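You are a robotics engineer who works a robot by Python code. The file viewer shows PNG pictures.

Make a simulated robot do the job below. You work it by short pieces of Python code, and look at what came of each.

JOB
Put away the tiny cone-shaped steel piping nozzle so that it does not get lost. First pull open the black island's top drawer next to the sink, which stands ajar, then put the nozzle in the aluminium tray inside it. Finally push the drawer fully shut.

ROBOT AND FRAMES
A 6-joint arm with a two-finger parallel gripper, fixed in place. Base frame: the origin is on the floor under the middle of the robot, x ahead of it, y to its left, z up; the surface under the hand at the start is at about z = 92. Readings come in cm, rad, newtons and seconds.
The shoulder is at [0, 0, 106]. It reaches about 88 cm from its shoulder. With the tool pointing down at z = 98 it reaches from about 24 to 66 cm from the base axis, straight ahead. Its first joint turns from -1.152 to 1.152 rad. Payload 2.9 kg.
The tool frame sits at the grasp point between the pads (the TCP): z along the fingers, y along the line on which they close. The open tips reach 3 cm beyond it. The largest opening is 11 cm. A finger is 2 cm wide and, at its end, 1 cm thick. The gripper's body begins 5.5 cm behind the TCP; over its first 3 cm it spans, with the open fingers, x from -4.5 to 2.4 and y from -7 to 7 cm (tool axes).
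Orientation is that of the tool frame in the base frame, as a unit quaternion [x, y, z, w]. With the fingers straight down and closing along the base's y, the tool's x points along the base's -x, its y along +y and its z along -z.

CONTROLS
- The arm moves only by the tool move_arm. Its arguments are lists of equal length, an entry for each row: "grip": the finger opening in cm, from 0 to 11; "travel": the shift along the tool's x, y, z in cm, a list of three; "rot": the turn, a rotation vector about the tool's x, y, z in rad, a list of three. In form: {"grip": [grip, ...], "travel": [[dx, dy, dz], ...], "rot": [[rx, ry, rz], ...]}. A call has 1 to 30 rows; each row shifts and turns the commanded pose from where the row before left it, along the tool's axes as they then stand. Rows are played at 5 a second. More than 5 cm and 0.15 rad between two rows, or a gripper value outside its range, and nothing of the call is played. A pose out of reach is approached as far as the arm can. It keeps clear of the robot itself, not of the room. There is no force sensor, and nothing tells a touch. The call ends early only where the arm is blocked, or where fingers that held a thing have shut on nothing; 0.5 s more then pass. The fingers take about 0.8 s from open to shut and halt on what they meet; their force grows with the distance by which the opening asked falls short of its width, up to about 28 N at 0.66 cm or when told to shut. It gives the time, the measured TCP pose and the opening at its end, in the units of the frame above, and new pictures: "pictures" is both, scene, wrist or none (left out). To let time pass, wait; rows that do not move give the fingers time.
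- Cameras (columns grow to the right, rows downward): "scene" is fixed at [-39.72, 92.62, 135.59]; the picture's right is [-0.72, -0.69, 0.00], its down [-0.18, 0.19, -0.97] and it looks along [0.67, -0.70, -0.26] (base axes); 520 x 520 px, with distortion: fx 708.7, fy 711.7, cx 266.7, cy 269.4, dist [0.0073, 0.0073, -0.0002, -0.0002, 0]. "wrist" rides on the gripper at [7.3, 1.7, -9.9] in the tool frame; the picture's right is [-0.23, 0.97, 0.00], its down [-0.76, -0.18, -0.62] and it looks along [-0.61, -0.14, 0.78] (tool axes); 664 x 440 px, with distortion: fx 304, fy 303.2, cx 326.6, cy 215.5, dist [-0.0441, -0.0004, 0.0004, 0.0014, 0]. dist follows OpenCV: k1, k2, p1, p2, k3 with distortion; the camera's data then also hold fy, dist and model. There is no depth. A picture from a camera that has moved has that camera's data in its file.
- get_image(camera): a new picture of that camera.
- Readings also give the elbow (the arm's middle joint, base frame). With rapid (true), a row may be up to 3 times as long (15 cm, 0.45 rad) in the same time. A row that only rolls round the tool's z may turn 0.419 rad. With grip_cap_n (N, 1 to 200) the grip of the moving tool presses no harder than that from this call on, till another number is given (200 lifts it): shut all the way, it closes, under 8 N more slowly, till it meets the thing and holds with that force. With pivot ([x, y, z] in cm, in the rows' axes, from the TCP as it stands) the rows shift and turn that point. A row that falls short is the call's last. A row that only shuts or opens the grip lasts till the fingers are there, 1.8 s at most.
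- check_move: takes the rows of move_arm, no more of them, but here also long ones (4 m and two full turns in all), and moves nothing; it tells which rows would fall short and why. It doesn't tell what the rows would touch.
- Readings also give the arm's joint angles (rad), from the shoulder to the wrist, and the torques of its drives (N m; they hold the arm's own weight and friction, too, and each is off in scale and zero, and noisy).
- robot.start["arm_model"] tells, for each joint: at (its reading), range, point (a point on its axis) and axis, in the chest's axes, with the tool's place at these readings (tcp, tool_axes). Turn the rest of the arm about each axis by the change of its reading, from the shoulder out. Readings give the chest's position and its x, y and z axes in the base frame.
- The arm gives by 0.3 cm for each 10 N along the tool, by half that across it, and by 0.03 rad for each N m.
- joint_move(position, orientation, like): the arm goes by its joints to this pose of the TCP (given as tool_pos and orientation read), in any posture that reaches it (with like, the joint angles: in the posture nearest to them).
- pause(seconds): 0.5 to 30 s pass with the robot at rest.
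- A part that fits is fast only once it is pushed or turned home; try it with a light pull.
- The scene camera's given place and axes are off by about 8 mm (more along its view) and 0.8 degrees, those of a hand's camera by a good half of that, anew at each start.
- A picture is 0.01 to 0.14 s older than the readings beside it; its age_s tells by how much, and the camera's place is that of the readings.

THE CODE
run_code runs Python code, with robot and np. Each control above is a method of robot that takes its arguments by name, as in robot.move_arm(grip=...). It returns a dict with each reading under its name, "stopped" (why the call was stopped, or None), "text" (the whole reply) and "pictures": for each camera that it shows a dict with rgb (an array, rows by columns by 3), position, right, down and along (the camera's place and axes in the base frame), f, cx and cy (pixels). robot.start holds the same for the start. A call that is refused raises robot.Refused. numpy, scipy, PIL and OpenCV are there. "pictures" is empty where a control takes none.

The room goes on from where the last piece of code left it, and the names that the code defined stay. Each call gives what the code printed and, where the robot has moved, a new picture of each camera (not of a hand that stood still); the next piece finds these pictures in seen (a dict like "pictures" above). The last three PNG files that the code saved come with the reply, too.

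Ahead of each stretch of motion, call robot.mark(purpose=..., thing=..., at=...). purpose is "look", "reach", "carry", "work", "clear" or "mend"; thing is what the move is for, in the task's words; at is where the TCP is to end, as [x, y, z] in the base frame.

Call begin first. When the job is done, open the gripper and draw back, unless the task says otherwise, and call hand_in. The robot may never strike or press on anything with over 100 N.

Request:
begin()

```text
The code runs in /workdir/runs/start0.
time: 0.0
tool_pos: [44.96, -26.25, 114.94]
orientation: [-0.001, 1.0, -0.001, -0.001]
gripper_width: 11.0
joint angles: [0.529, 0.517, 0.0, 1.194, -0.002, 1.431, -0.527]
joint torques: [0.25, -14.93, -0.51, -6.45, 0.06, 0.0, -0.06]
elbow: [17.75, -10.32, 136.16]
chest position: [-0.03, -0.08, 105.89]
chest axes: [[1.0, 0.0, 0.0], [0.0, 1.0, 0.0], [0.0, 0.0, 1.0]]
at 0 s; pictures: scene, wrist
```

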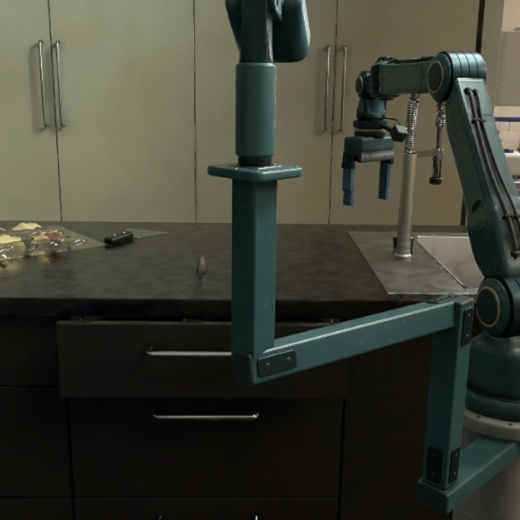

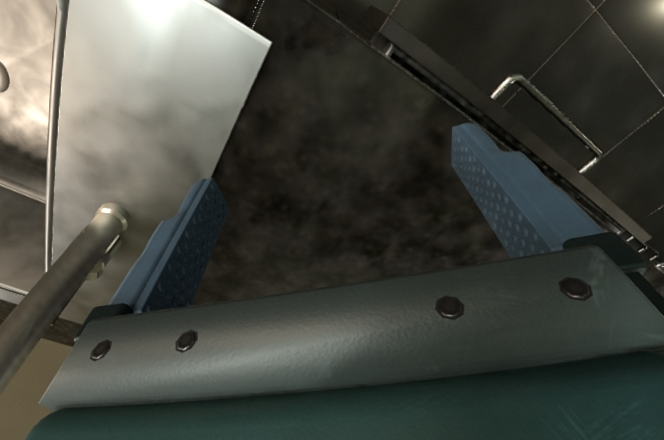

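```python
import pprint
s=robot.start
for k,v in s.items():
    if k!='pictures': print(k, ':', pprint.pformat(v))
for c,p in s['pictures'].items():
    print(c,{k:(v if k!='rgb' else v.shape) for k,v in p.items()})
from PIL import Image
im=Image.fromarray(s['pictures']['scene']['rgb']); im.resize((1560,1560),Image.LANCZOS).save('scene_big.png')
im=Image.fromarray(s['pictures']['wrist']['rgb']); im.resize((1660,1100),Image.LANCZOS).save('wrist_big.png')
```

```text
stopped : None
text : ('time: 0.0\n'
 'tool_pos: [44.96, -26.25, 114.94]\n'
 'orientation: [-0.001, 1.0, -0.001, -0.001]\n'
 'gripper_width: 11.0\n'
 'joint angles: [0.529, 0.517, 0.0, 1.194, -0.002, 1.431, -0.527]\n'
 'joint torques: [0.25, -14.93, -0.51, -6.45, 0.06, 0.0, -0.06]\n'
 'elbow: [17.75, -10.32, 136.16]\n'
 'chest position: [-0.03, -0.08, 105.89]\n'
 'chest axes: [[1.0, 0.0, 0.0], [0.0, 1.0, 0.0], [0.0, 0.0, 1.0]]')
time : 0.0
tool_pos : [44.96, -26.25, 114.94]
orientation : [-0.001, 1.0, -0.001, -0.001]
gripper_width : 11.0
joint angles : [0.529, 0.517, 0.0, 1.194, -0.002, 1.431, -0.527]
joint torques : [0.25, -14.93, -0.51, -6.45, 0.06, 0.0, -0.06]
elbow : [17.75, -10.32, 136.16]
chest position : [-0.03, -0.08, 105.89]
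chest axes : [[1.0, 0.0, 0.0], [0.0, 1.0, 0.0], [0.0, 0.0, 1.0]]
arm_model : {'at': [0.52831, 0.51749, 0.0, 1.19328, -0.00122, 1.43117, -0.52709],
 'axis': [[0.0, 0.0, -1.0],
          [0.5041, 0.8636, 0.0],
          [0.0, 0.0, 0.0],
          [0.5041, 0.8636, 0.0],
          [-0.1204, 0.0703, -0.9902],
          [0.503, 0.8643, 0.0002],
          [-0.0001, 0.0003, -1.0]],
 'point': [[0.0, 0.0, -11.9],
           [0.0, 0.0, 0.0],
           [4.71, -2.75, 9.57],
           [17.87, -10.43, 30.47],
           [39.79, -23.23, 29.84],
           [44.97, -26.24, 28.99],
           [44.97, -26.24, 22.39]],
 'range': [[-1.11701, 1.11701],
           [-1.46608, 2.05949],
           [0.0, 0.0],
           [0.03491, 2.56563],
           [-1.46608, 1.46608],
           [-2.00713, 2.00713],
           [-3.00197, 3.00197]],
 'slides': [False, False, False, False, False, False, False],
 'tcp': [44.97, -26.24, 8.89],
 'tool_axes': [[-1.0, 0.0, 0.0001],
               [0.0, 1.0, 0.0003],
               [-0.0001, 0.0003, -1.0]]}
scene {'position': array([-39.72,  92.62, 135.59]), 'right': array([-0.7223, -0.6915,  0.    ]), 'down': array([-0.1798,  0.1879, -0.9656]), 'along': array([ 0.6677, -0.6975, -0.2601]), 'f': 708.7, 'cx': 266.7, 'cy': 269.4, 'fy': 711.7, 'dist': array([ 0.0073,  0.0073, -0.0002, -0.0002,  0.    ]), 'model': 'radial', 'age_s': 0.09, 'rgb': (520, 520, 3)}
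wrist {'position': array([ 37.62, -24.54, 124.76]), 'right': array([ 2.268e-01,  9.739e-01, -9.000e-04]), 'down': array([ 0.7617, -0.1767,  0.6233]), 'along': array([ 0.607 , -0.1421, -0.782 ]), 'f': 304.0, 'cx': 326.6, 'cy': 215.5, 'fy': 303.2, 'dist': array([-0.0441, -0.0004,  0.0004,  0.0014,  0.    ]), 'model': 'radial', 'age_s': 0.029, 'rgb': (440, 664, 3)}
at 0 s; pictures: scene_big.png, wrist_big.png
```

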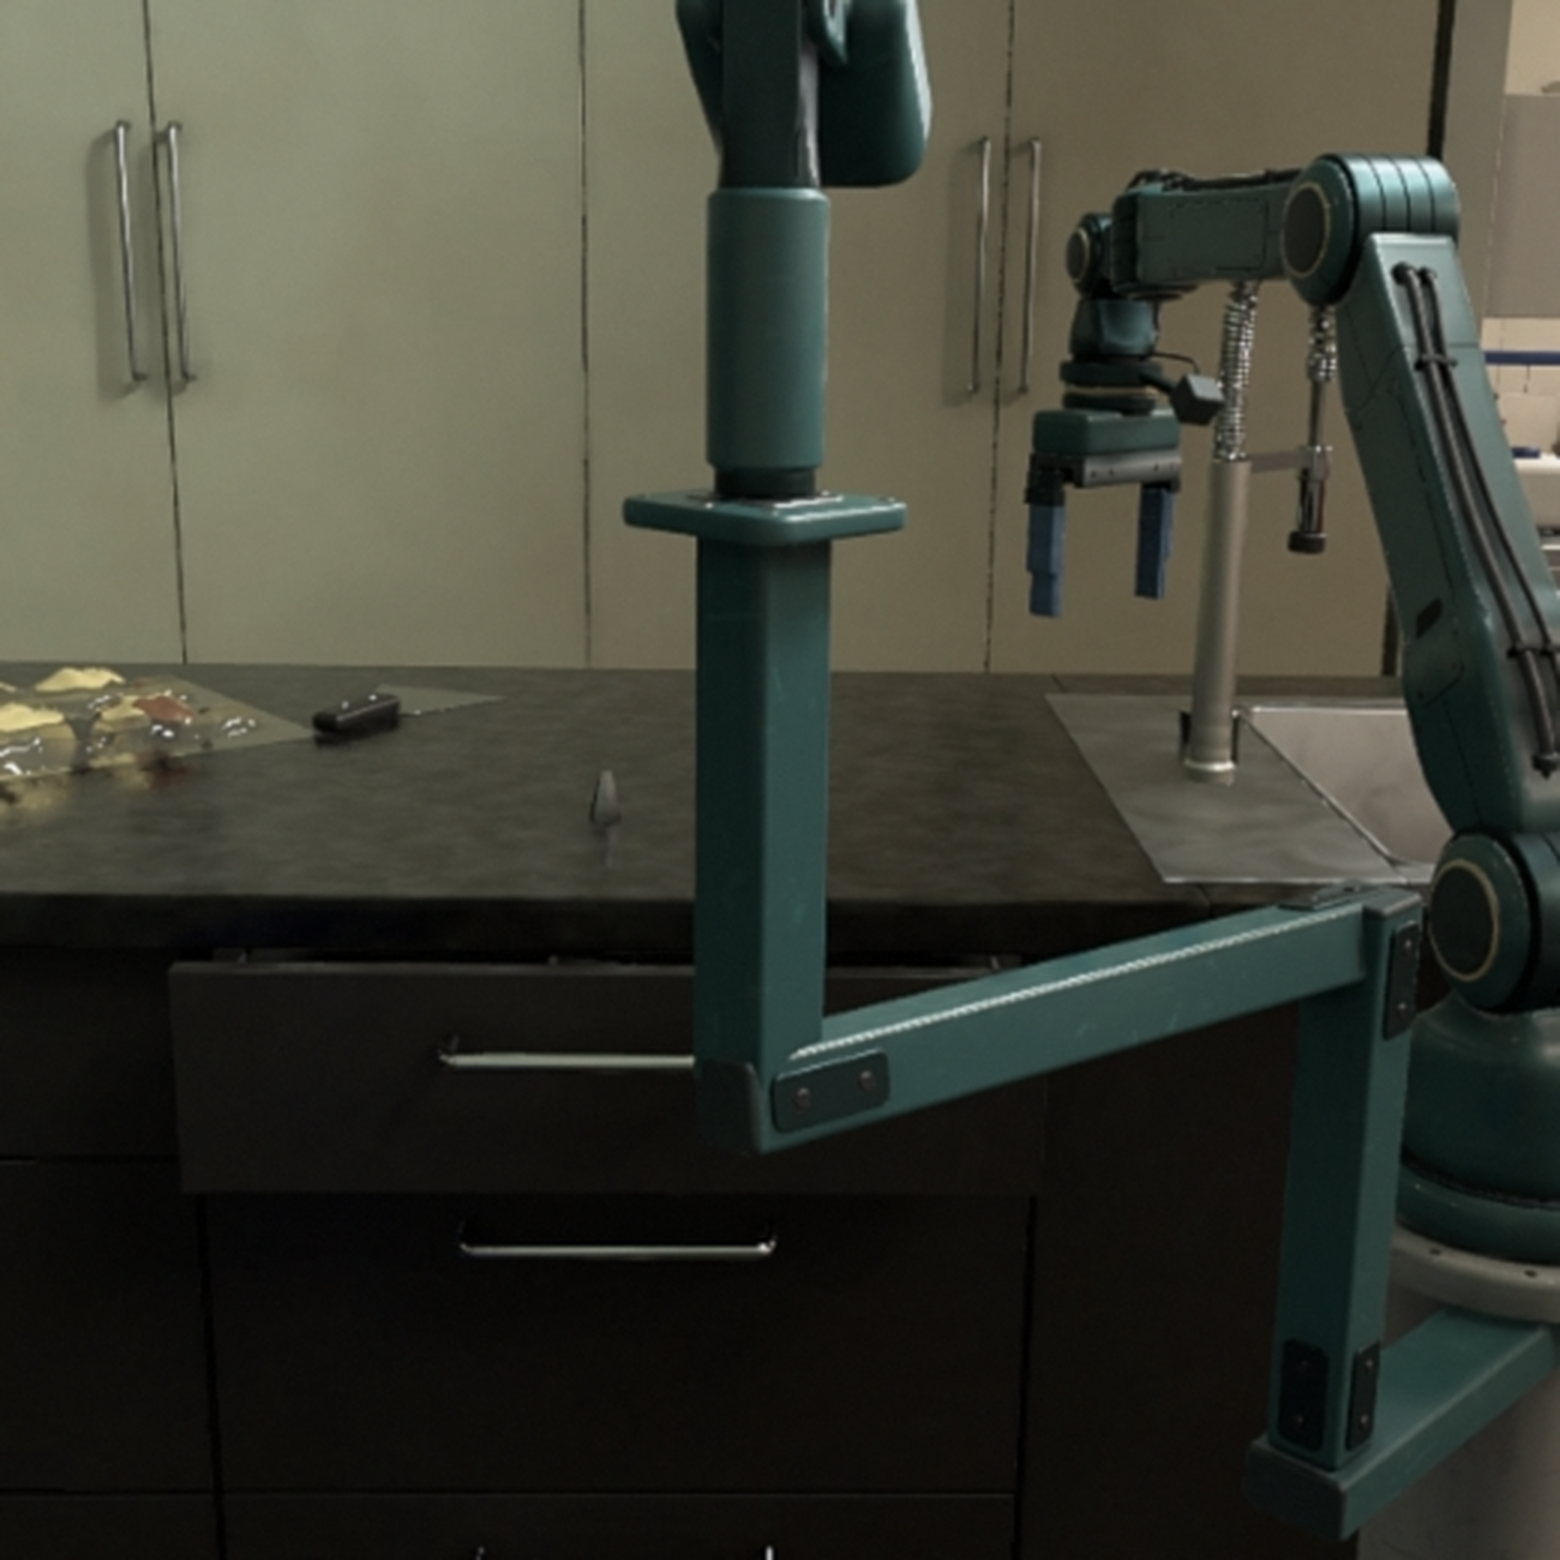

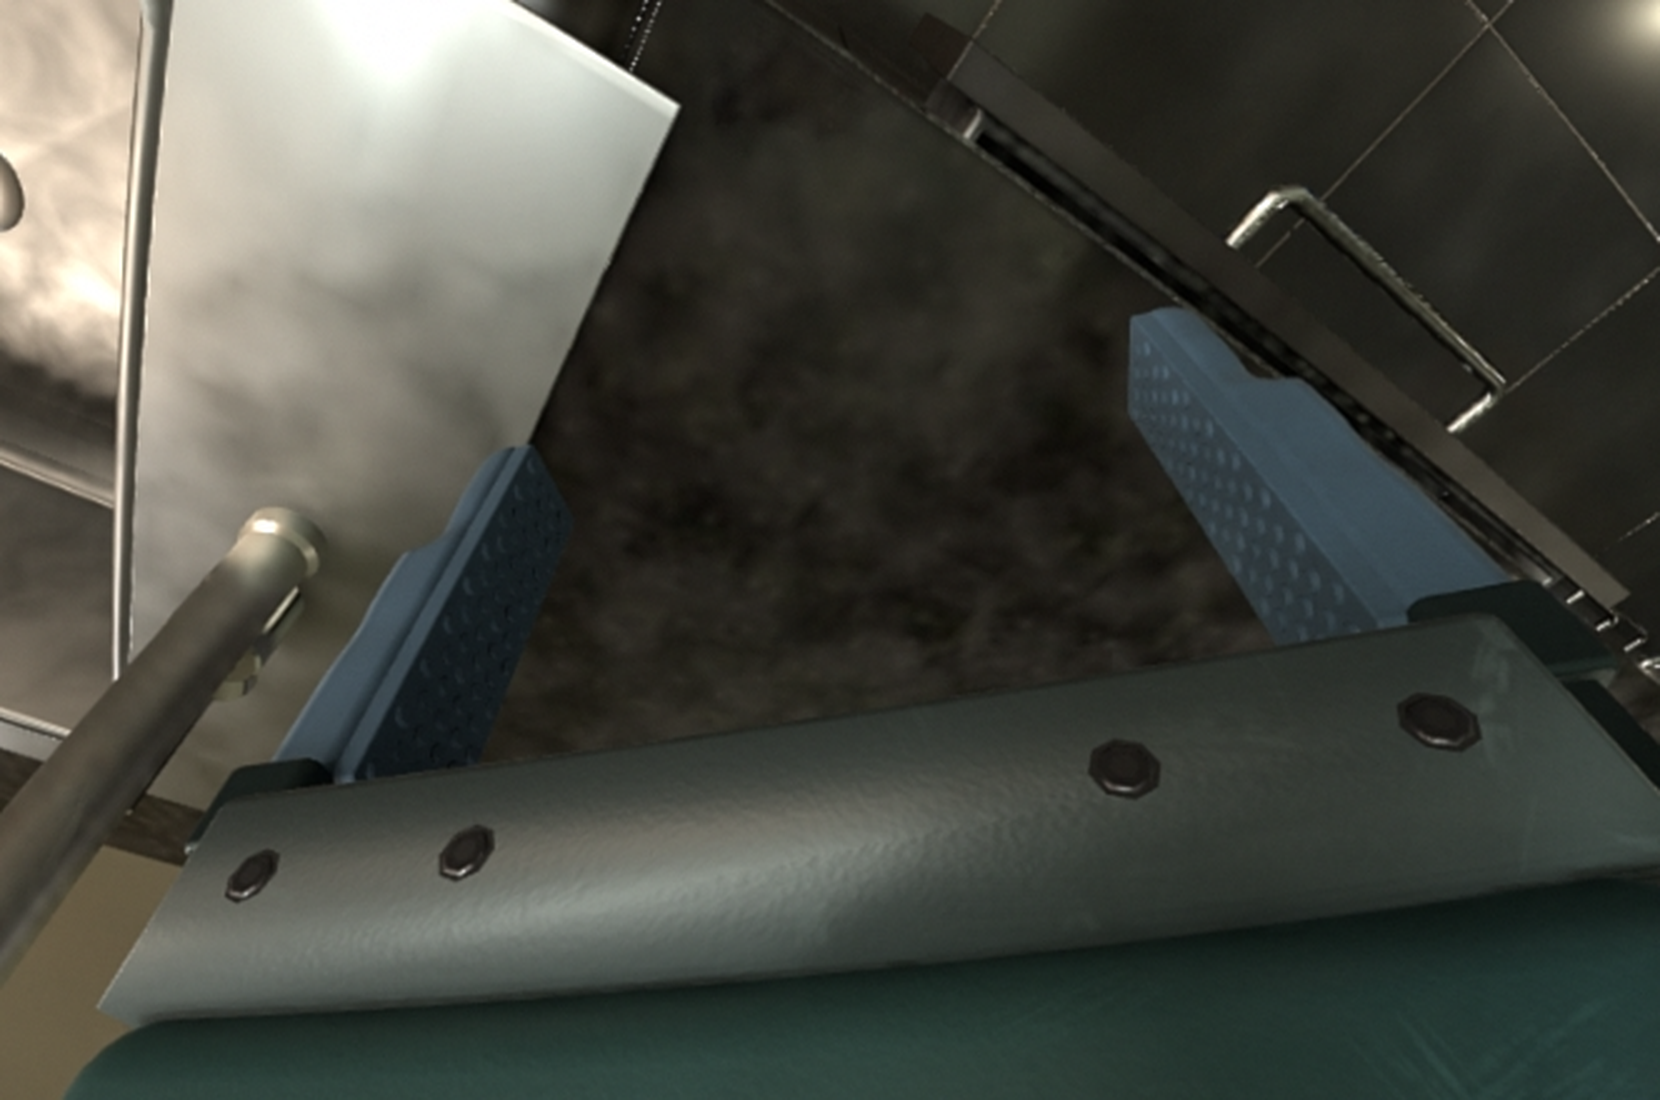

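```python
import cv2
from scipy.spatial.transform import Rotation as R
np.set_printoptions(precision=3,suppress=True)
def KD(p):
    K=np.array([[p['f'],0,p['cx']],[0,p.get('fy',p['f']),p['cy']],[0,0,1.]]); return K,np.array(p['dist'],float)
def RM(p): return np.array([p['right'],p['down'],p['along']],float).T
def ray(p,u,v):
    K,D=KD(p); x=cv2.undistortPointsIter(np.array([[[u,v]]],float),K,D,None,None,(3,100,1e-9))[0,0]
    d=RM(p)@np.array([x[0],x[1],1]); return np.array(p['position'],float),d/np.linalg.norm(d)
def onz(p,u,v,z):
    o,d=ray(p,u,v); return o+d*(z-o[2])/d[2]
def proj(p,X):
    K,D=KD(p); X=np.atleast_2d(np.array(X,float)); c=(X-p['position'])@RM(p)
    return cv2.projectPoints(c,np.zeros(3),np.zeros(3),K,D)[0][:,0]
def tri(*obs):
    A=np.zeros((3,3));b=np.zeros(3);rs=[]
    for p,u,v in obs:
        o,d=ray(p,u,v);M=np.eye(3)-np.outer(d,d);A+=M;b+=M@o;rs.append((o,M))
    X=np.linalg.solve(A,b); return X,[round(float(np.linalg.norm(M@(X-o))),2) for o,M in rs]
def crop(p,box,sc,name,gam=1.0):
    a=p['rgb'] if isinstance(p,dict) else p
    a=(255*(a/255.)**gam).astype(np.uint8)
    im=Image.fromarray(a).crop(box); im=im.resize((im.width*sc,im.height*sc),Image.BICUBIC); im.save(name)
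S0=s['pictures']['scene'];W0=s['pictures']['wrist']
def b(x,sc): return (x+0.5)/sc-0.5
print('sink plate corner',tri((S0,b(1165,3),b(881,3)),(W0,b(680,2.5),b(106,2.5))))
print('faucet base',tri((S0,b(1210,3),b(772,3)),(W0,b(283,2.5),b(540,2.5))))
print('drawer top left',tri((S0,b(170,3),b(966,3)),(W0,b(1630,2.5),b(595,2.5))))
print('handle left bend',tri((S0,b(445,3),b(1058,3)),(W0,b(1500,2.5),b(385,2.5))))
print('nozzle base',onz(S0,b(605,3),b(818,3),92))
for u,v in [(0,895),(300,897),(690,898),(900,900),(1200,903)]: print('edge',onz(S0,b(u,3),b(v,3),92))
for u,v in [(770,0),(960,138),(1180,300)]: print('edgeW',onz(W0,b(u,2.5),b(v,2.5),92))
crop(S0,(170,235,235,300),14,'c1.png',0.7)
crop(S0,(40,290,380,440),5,'c2.png',0.5)
crop(W0,(340,0,664,290),5,'c3.png',0.6)
```

```text
sink plate corner (array([ 41.616, -30.678,  91.141]), [0.51, 0.51])
faucet base (array([ 57.203, -60.481,  91.115]), [0.65, 0.65])
drawer top left (array([84.891, 23.738, 87.626]), [0.47, 0.47])
handle left bend (array([68.622, 13.178, 82.438]), [0.56, 0.56])
nozzle base [ 81.366 -11.857  92.   ]
edge [96.245 29.941 92.   ]
edge [81.026 16.012 92.   ]
edge [61.607 -2.259 92.   ]
edge [ 50.951 -11.834  92.   ]
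edge [ 35.827 -25.384  92.   ]
edgeW [ 38.585 -26.552  92.   ]
edgeW [ 44.678 -20.493  92.   ]
edgeW [ 53.38  -11.685  92.   ]
at 0 s; pictures: c1.png, c2.png, c3.png
```

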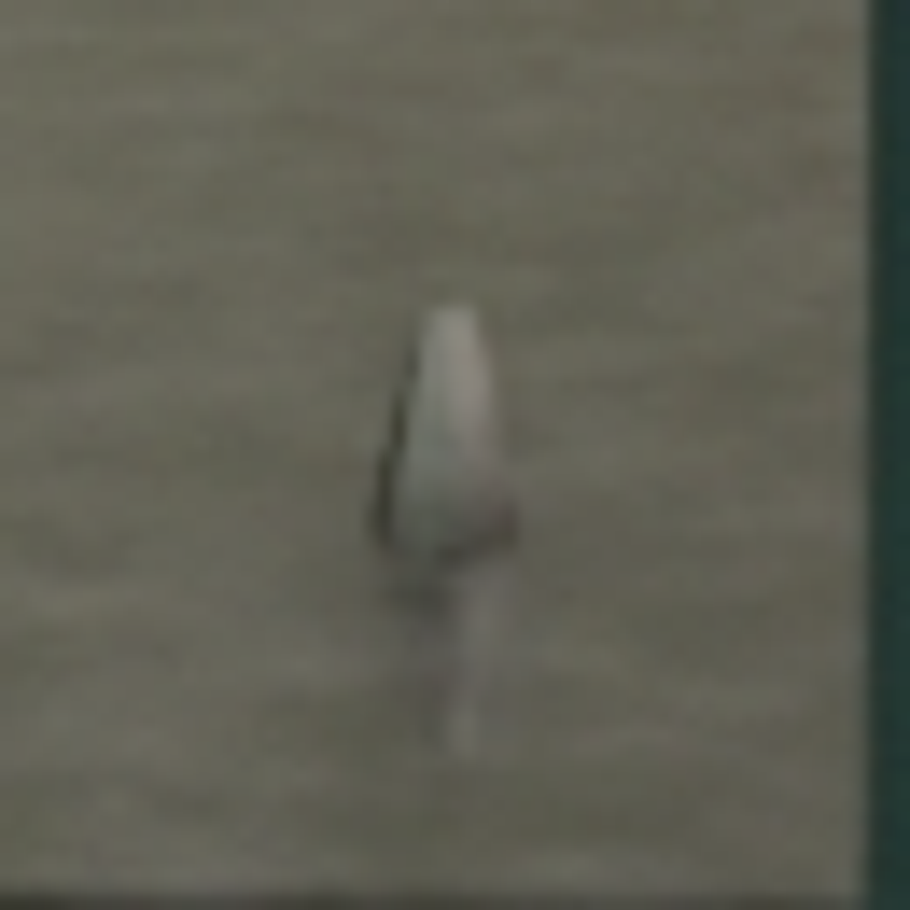

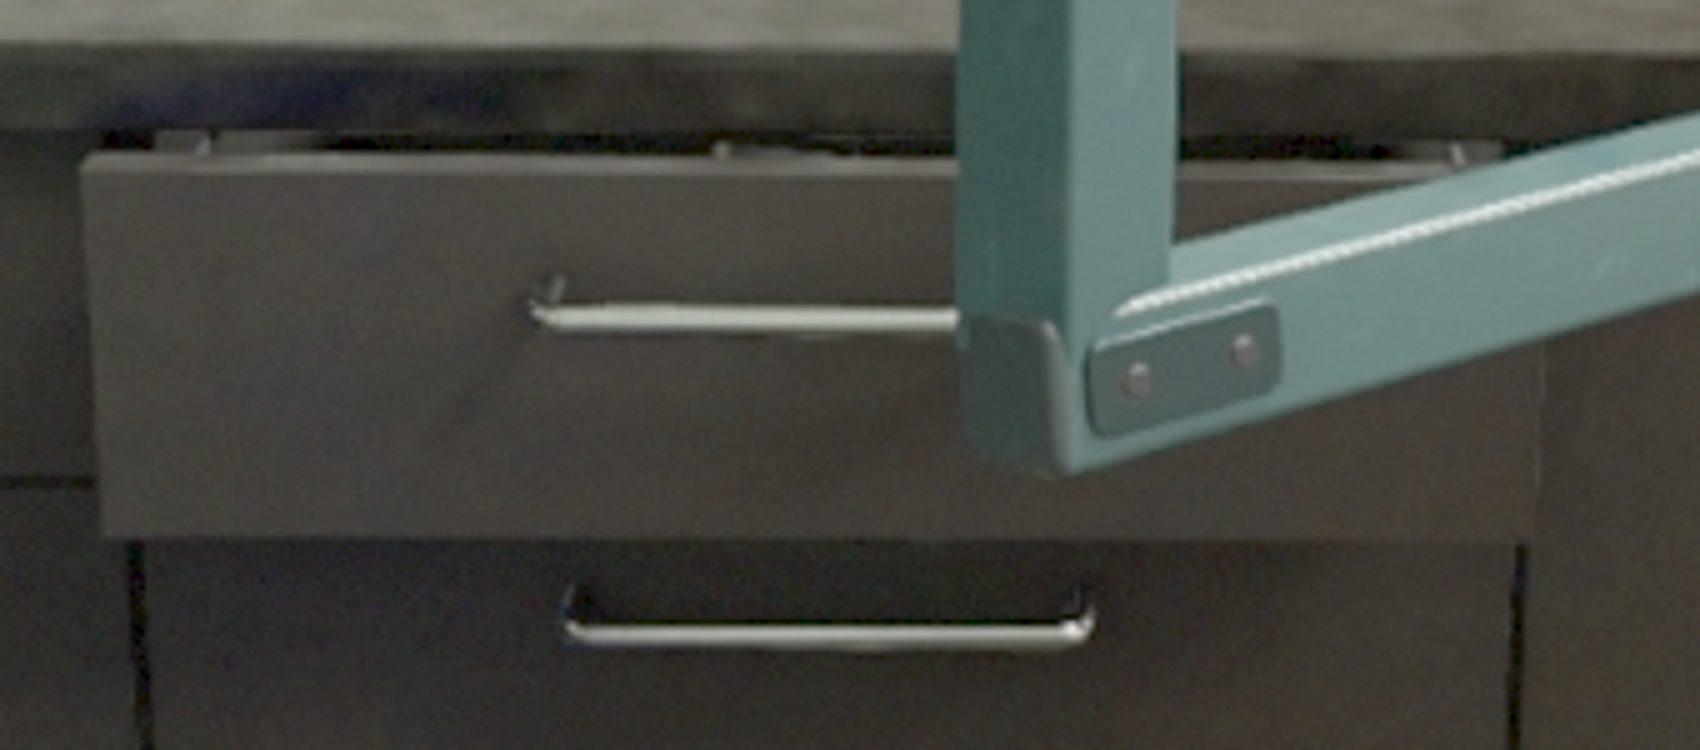

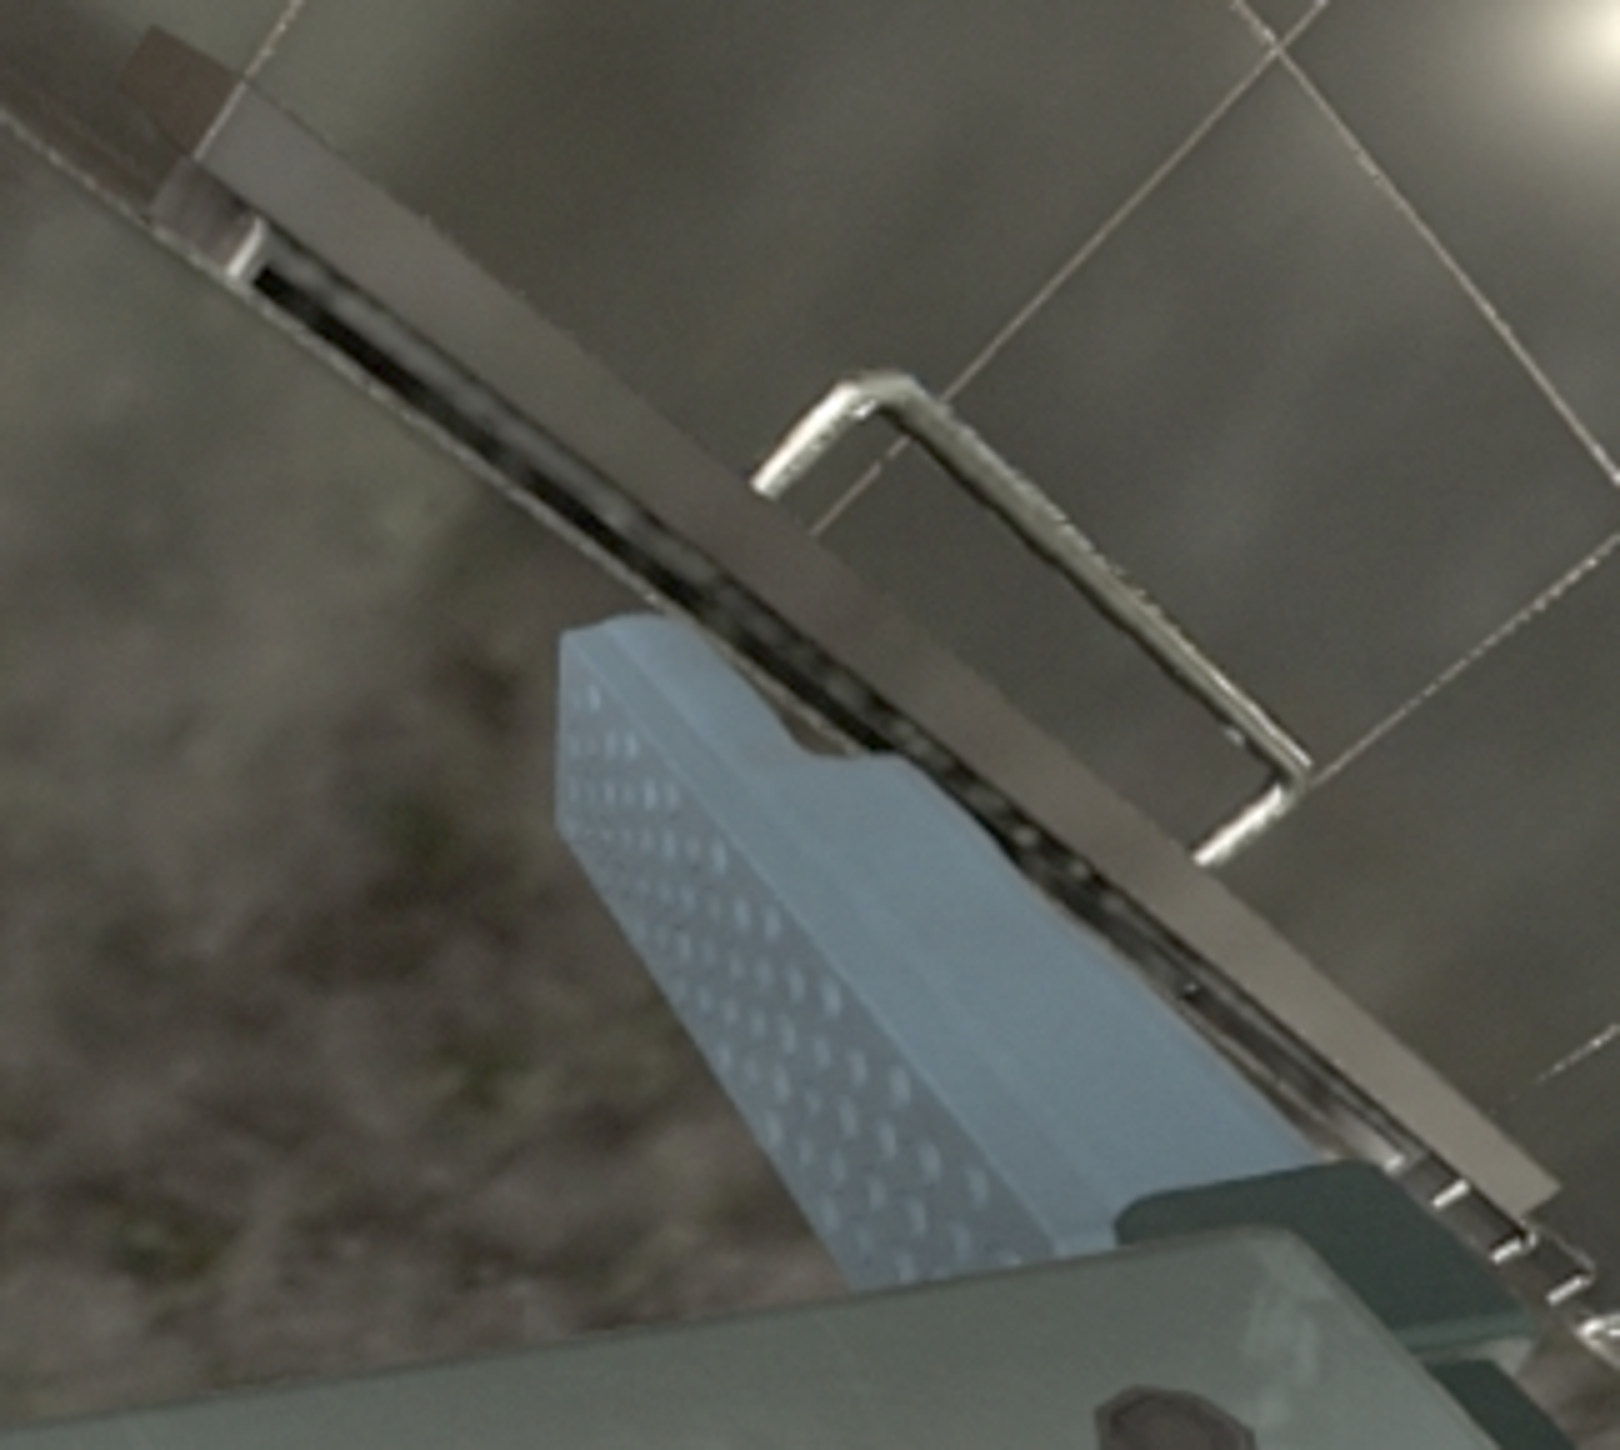

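```python
def w3(u,v): return (340+b(u,5), b(v,5))
for z in (81,82.4,83.5):
    print(z,[onz(W0,*w3(u,v),z) for u,v in [(875,372),(1305,772),(762,487),(1203,862)]])
for z in (87.6,88.5):
    print(z,[onz(W0,*w3(u,v),z) for u,v in [(245,80),(1560,1190),(195,157),(1515,1222)]])
# finger tips in the wrist picture & scene
T0=np.array(s['tool_pos']);R0=R.from_quat(s['orientation'])
for sy in(-1,1):
  for sx in (1,-1):
    X=T0+R0.apply([sx*1,sy*5.5,3]); print(sx,sy,(proj(W0,X)+.5)*2.5,(proj(S0,X)+.5)*3)
print('shoulder',(proj(S0,[0,0,106])+.5)*3,'elbow',(proj(S0,s['elbow'])+.5)*3)
AM=s['arm_model'];CH=np.array([0,0,106.])
def fk(q,all=False):
    Rr=R.identity();t=np.zeros(3);pts=[]
    for i in range(7):
        a=np.array(AM['axis'][i]);p=np.array(AM['point'][i])
        pts.append(Rr.apply(p)+t+CH)
        if np.linalg.norm(a)<.5: continue
        r=R.from_rotvec(a/np.linalg.norm(a)*(q[i]-AM['at'][i]))
        t=t+Rr.apply(p-r.apply(p));Rr=Rr*r
    P=Rr.apply(AM['tcp'])+t+CH; Ro=Rr*R.from_matrix(np.array(AM['tool_axes']).T)
    return (P,Ro,pts) if all else (P,Ro)
from scipy.optimize import least_squares
IDX=[0,1,3,4,5,6];RG=np.array(AM['range'])[IDX]
def ik(P,Ro,q0=None):
    q0=np.array(AM['at'] if q0 is None else q0)
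    def f(x):
        q=np.zeros(7);q[IDX]=x;p,r=fk(q);return np.r_[p-P,30*(r*Ro.inv()).as_rotvec()]
    o=least_squares(f,np.clip(q0[IDX],RG[:,0]+1e-3,RG[:,1]-1e-3),bounds=(RG[:,0],RG[:,1]));q=np.zeros(7);q[IDX]=o.x
    return q,round(float(np.linalg.norm(o.fun)),2)
crop(S0,(320,100,420,220),12,'c1.png',0.7)
```

```text
81 [array([53.216, -1.86 , 81.   ]), array([69.119, 14.067, 81.   ]), array([55.826, -4.674, 81.   ]), array([72.067, 11.554, 81.   ])]
82.4 [array([52.717, -2.586, 82.4  ]), array([68.111, 12.832, 82.4  ]), array([55.243, -5.309, 82.4  ]), array([70.965, 10.399, 82.4  ])]
83.5 [array([52.325, -3.156, 83.5  ]), array([67.32 , 11.861, 83.5  ]), array([54.786, -5.809, 83.5  ]), array([70.099,  9.492, 83.5  ])]
87.6 [array([ 41.961, -18.994,  87.6  ]), array([84.167, 23.11 , 87.6  ]), array([ 43.155, -20.197,  87.6  ]), array([85.509, 22.066, 87.6  ])]
88.5 [array([ 41.856, -19.129,  88.5  ]), array([83.04 , 21.956, 88.5  ]), array([ 43.021, -20.302,  88.5  ]), array([84.349, 20.937, 88.5  ])]
1 -1 [[535.491 445.421]] [[1166.972  585.842]]
-1 -1 [[577.53  523.464]] [[1143.215  582.786]]
1 1 [[1107.61   323.336]] [[1072.433  605.35 ]]
-1 1 [[1107.787  419.572]] [[1048.286  601.945]]
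shoulder [[1562.939  896.734]] elbow [[1375.634  222.356]]
at 0 s; pictures: c1.png
```

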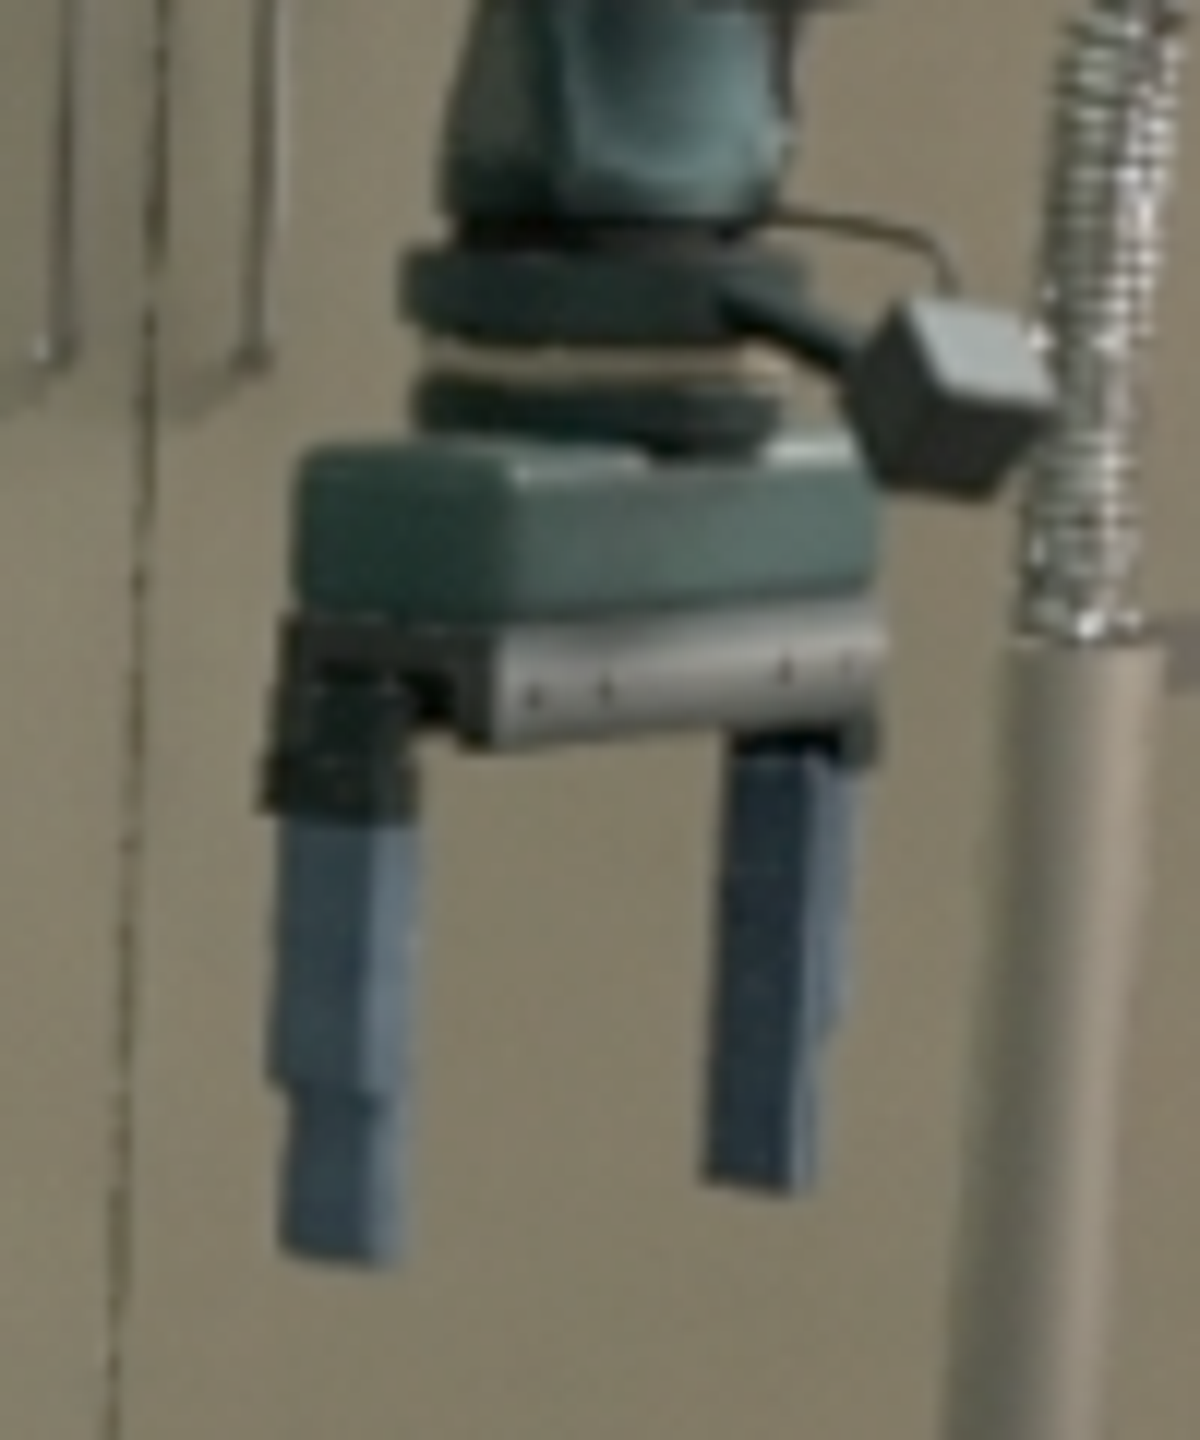

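```python
from scipy.spatial.transform import Slerp
from scipy.special import comb
E=np.array([1,1,0])/2**.5;N=np.array([-1,1,0])/2**.5;Z=np.array([0,0,1.])
def enz(X): X=np.array(X);return np.array([X@E,X@N,X@Z]).T
def xyz(e,n,z): return e*E+n*N+z*Z
CMD={'p':np.array(s['tool_pos'],float),'r':R.from_quat(s['orientation']),'g':11.0}
LOG=[s]
def rows(poses):
    p,r=CMD['p'],CMD['r'];G=[];T=[];Q=[]
    for P,Ro,g in poses:
        T.append([float(x) for x in r.inv().apply(P-p)]);Q.append([float(x) for x in (r.inv()*Ro).as_rotvec()]);G.append(float(g));p,r=P,Ro
    return dict(grip=G,travel=T,rot=Q)
def ease(t,a=0.3):
    v=1/(1-a)
    return np.where(t<a,v*t*t/(2*a),np.where(t>1-a,1-v*(1-t)**2/(2*a),v*(t-a/2)))
def path(P,Ro=None,g=None,via=(),step=3.5,rstep=0.11,frm=None,rwin=(0,1),gwin=(0,0.8),nmin=2):
    p0,r0,g0=frm if frm else (CMD['p'],CMD['r'],CMD['g'])
    Ro=r0 if Ro is None else Ro; g=g0 if g is None else g
    C=np.array([p0,*via,P],float);k=len(C)-1;tt=np.linspace(0,1,400)
    B=sum(comb(k,i)*(tt**i*(1-tt)**(k-i))[:,None]*C[i] for i in range(k+1))
    L=np.r_[0,np.cumsum(np.linalg.norm(np.diff(B,axis=0),axis=1))]+1e-9*tt;L/=L[-1]
    sl=Slerp([0,1],R.concatenate([r0,Ro]))
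    for n in range(nmin,200):
        u=ease(np.arange(n+1)/n);Ps=np.array([np.interp(u,L,B[:,j]) for j in range(3)]).T
        Rs=sl(np.clip((u-rwin[0])/(rwin[1]-rwin[0]),0,1))
        if np.linalg.norm(np.diff(Ps,axis=0),axis=1).max()<=step and (Rs[:-1].inv()*Rs[1:]).magnitude().max()<=rstep: break
    gs=g0+(g-g0)*np.clip((u-gwin[0])/(gwin[1]-gwin[0]),0,1)
    last=g0
    for i in range(1,n+1):
        if abs(gs[i]-g)<0.35 and gs[i]!=g0: gs[i]=g
        elif abs(gs[i]-last)<0.35: gs[i]=last
        last=gs[i]
    return [(Ps[i],Rs[i],gs[i]) for i in range(1,n+1)]
def play(poses,pictures='both',**kw):
    o=robot.move_arm(**rows(poses),pictures=pictures,**kw)
    CMD['p'],CMD['r'],CMD['g']=poses[-1];LOG.append(o)
    print(o['text']);print('stopped',o['stopped'],'err',np.array(o['tool_pos'])-CMD['p'],(R.from_quat(o['orientation'])*CMD['r'].inv()).as_rotvec(),'enz',enz(o['tool_pos']))
    return o
def Rh(t):
    z=-N*np.sin(t)-Z*np.cos(t);x=-E;return R.from_matrix(np.array([x,np.cross(z,x),z]).T)
H=np.array([60.6,4.9,82.4]);RH=Rh(np.radians(20))
for d in (0,15,30,38): print(d,ik(H+d*N-RH.apply([0,0,1.3]),RH))
pre=H-RH.apply([0,0,15])
ps=path(pre,RH,3.6,via=[[50,6,113]],step=4.2)
print(len(ps),pre,robot.check_move(**rows(ps))['text'])
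```

```text
0 (array([-0.216,  1.018,  0.   ,  1.358,  0.344,  0.544, -0.781]), 0.0)
15 (array([-0.476,  0.886,  0.   ,  1.689,  0.367,  0.43 , -0.486]), 0.0)
30 (array([-0.791,  0.839,  0.   ,  1.814,  0.391,  0.458, -0.175]), 0.0)
38 (array([-0.963,  0.845,  0.   ,  1.8  ,  0.4  ,  0.525, -0.019]), 0.0)
16 [56.972  8.528 96.495] every row is in reach
at 0 s; pictures: scene, wrist
```

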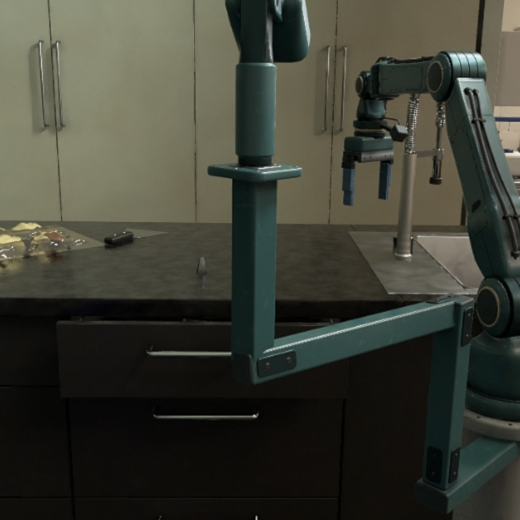

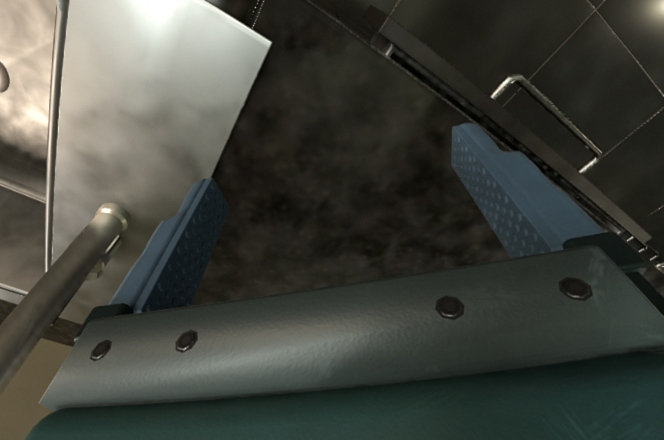

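```python
robot.mark(purpose='reach',thing='top drawer handle',at=[float(x) for x in pre])
o=play(ps);W1=o['pictures']['wrist'];S1=o['pictures']['scene']
crop(W1,(0,0,664,440),3,'c1.png',0.7);crop(S1,(0,0,520,520),3,'c2.png',0.7)
```

```text
time: 3.8
tool_pos: [57.13, 8.39, 96.5]
orientation: [-0.374, 0.911, -0.16, 0.067]
gripper_width: 3.62
joint angles: [-0.295, 0.75, 0.0, 1.44, 0.419, 0.737, -0.803]
joint torques: [0.19, -16.44, -0.21, -5.39, 0.35, -0.3, -0.04]
elbow: [26.22, 7.74, 130.93]
joints allow a turn about the tool's z of: [3.665, -2.094]
chest position: [-0.03, -0.08, 105.89]
chest axes: [[1.0, 0.0, 0.0], [0.0, 1.0, 0.0], [0.0, 0.0, 1.0]]
stopped None err [ 0.158 -0.138  0.005] [ 0.002 -0.001 -0.006] enz [ 46.33  -34.464  96.5  ]
at 4 s; pictures: scene, wrist, c1.png, c2.png
```

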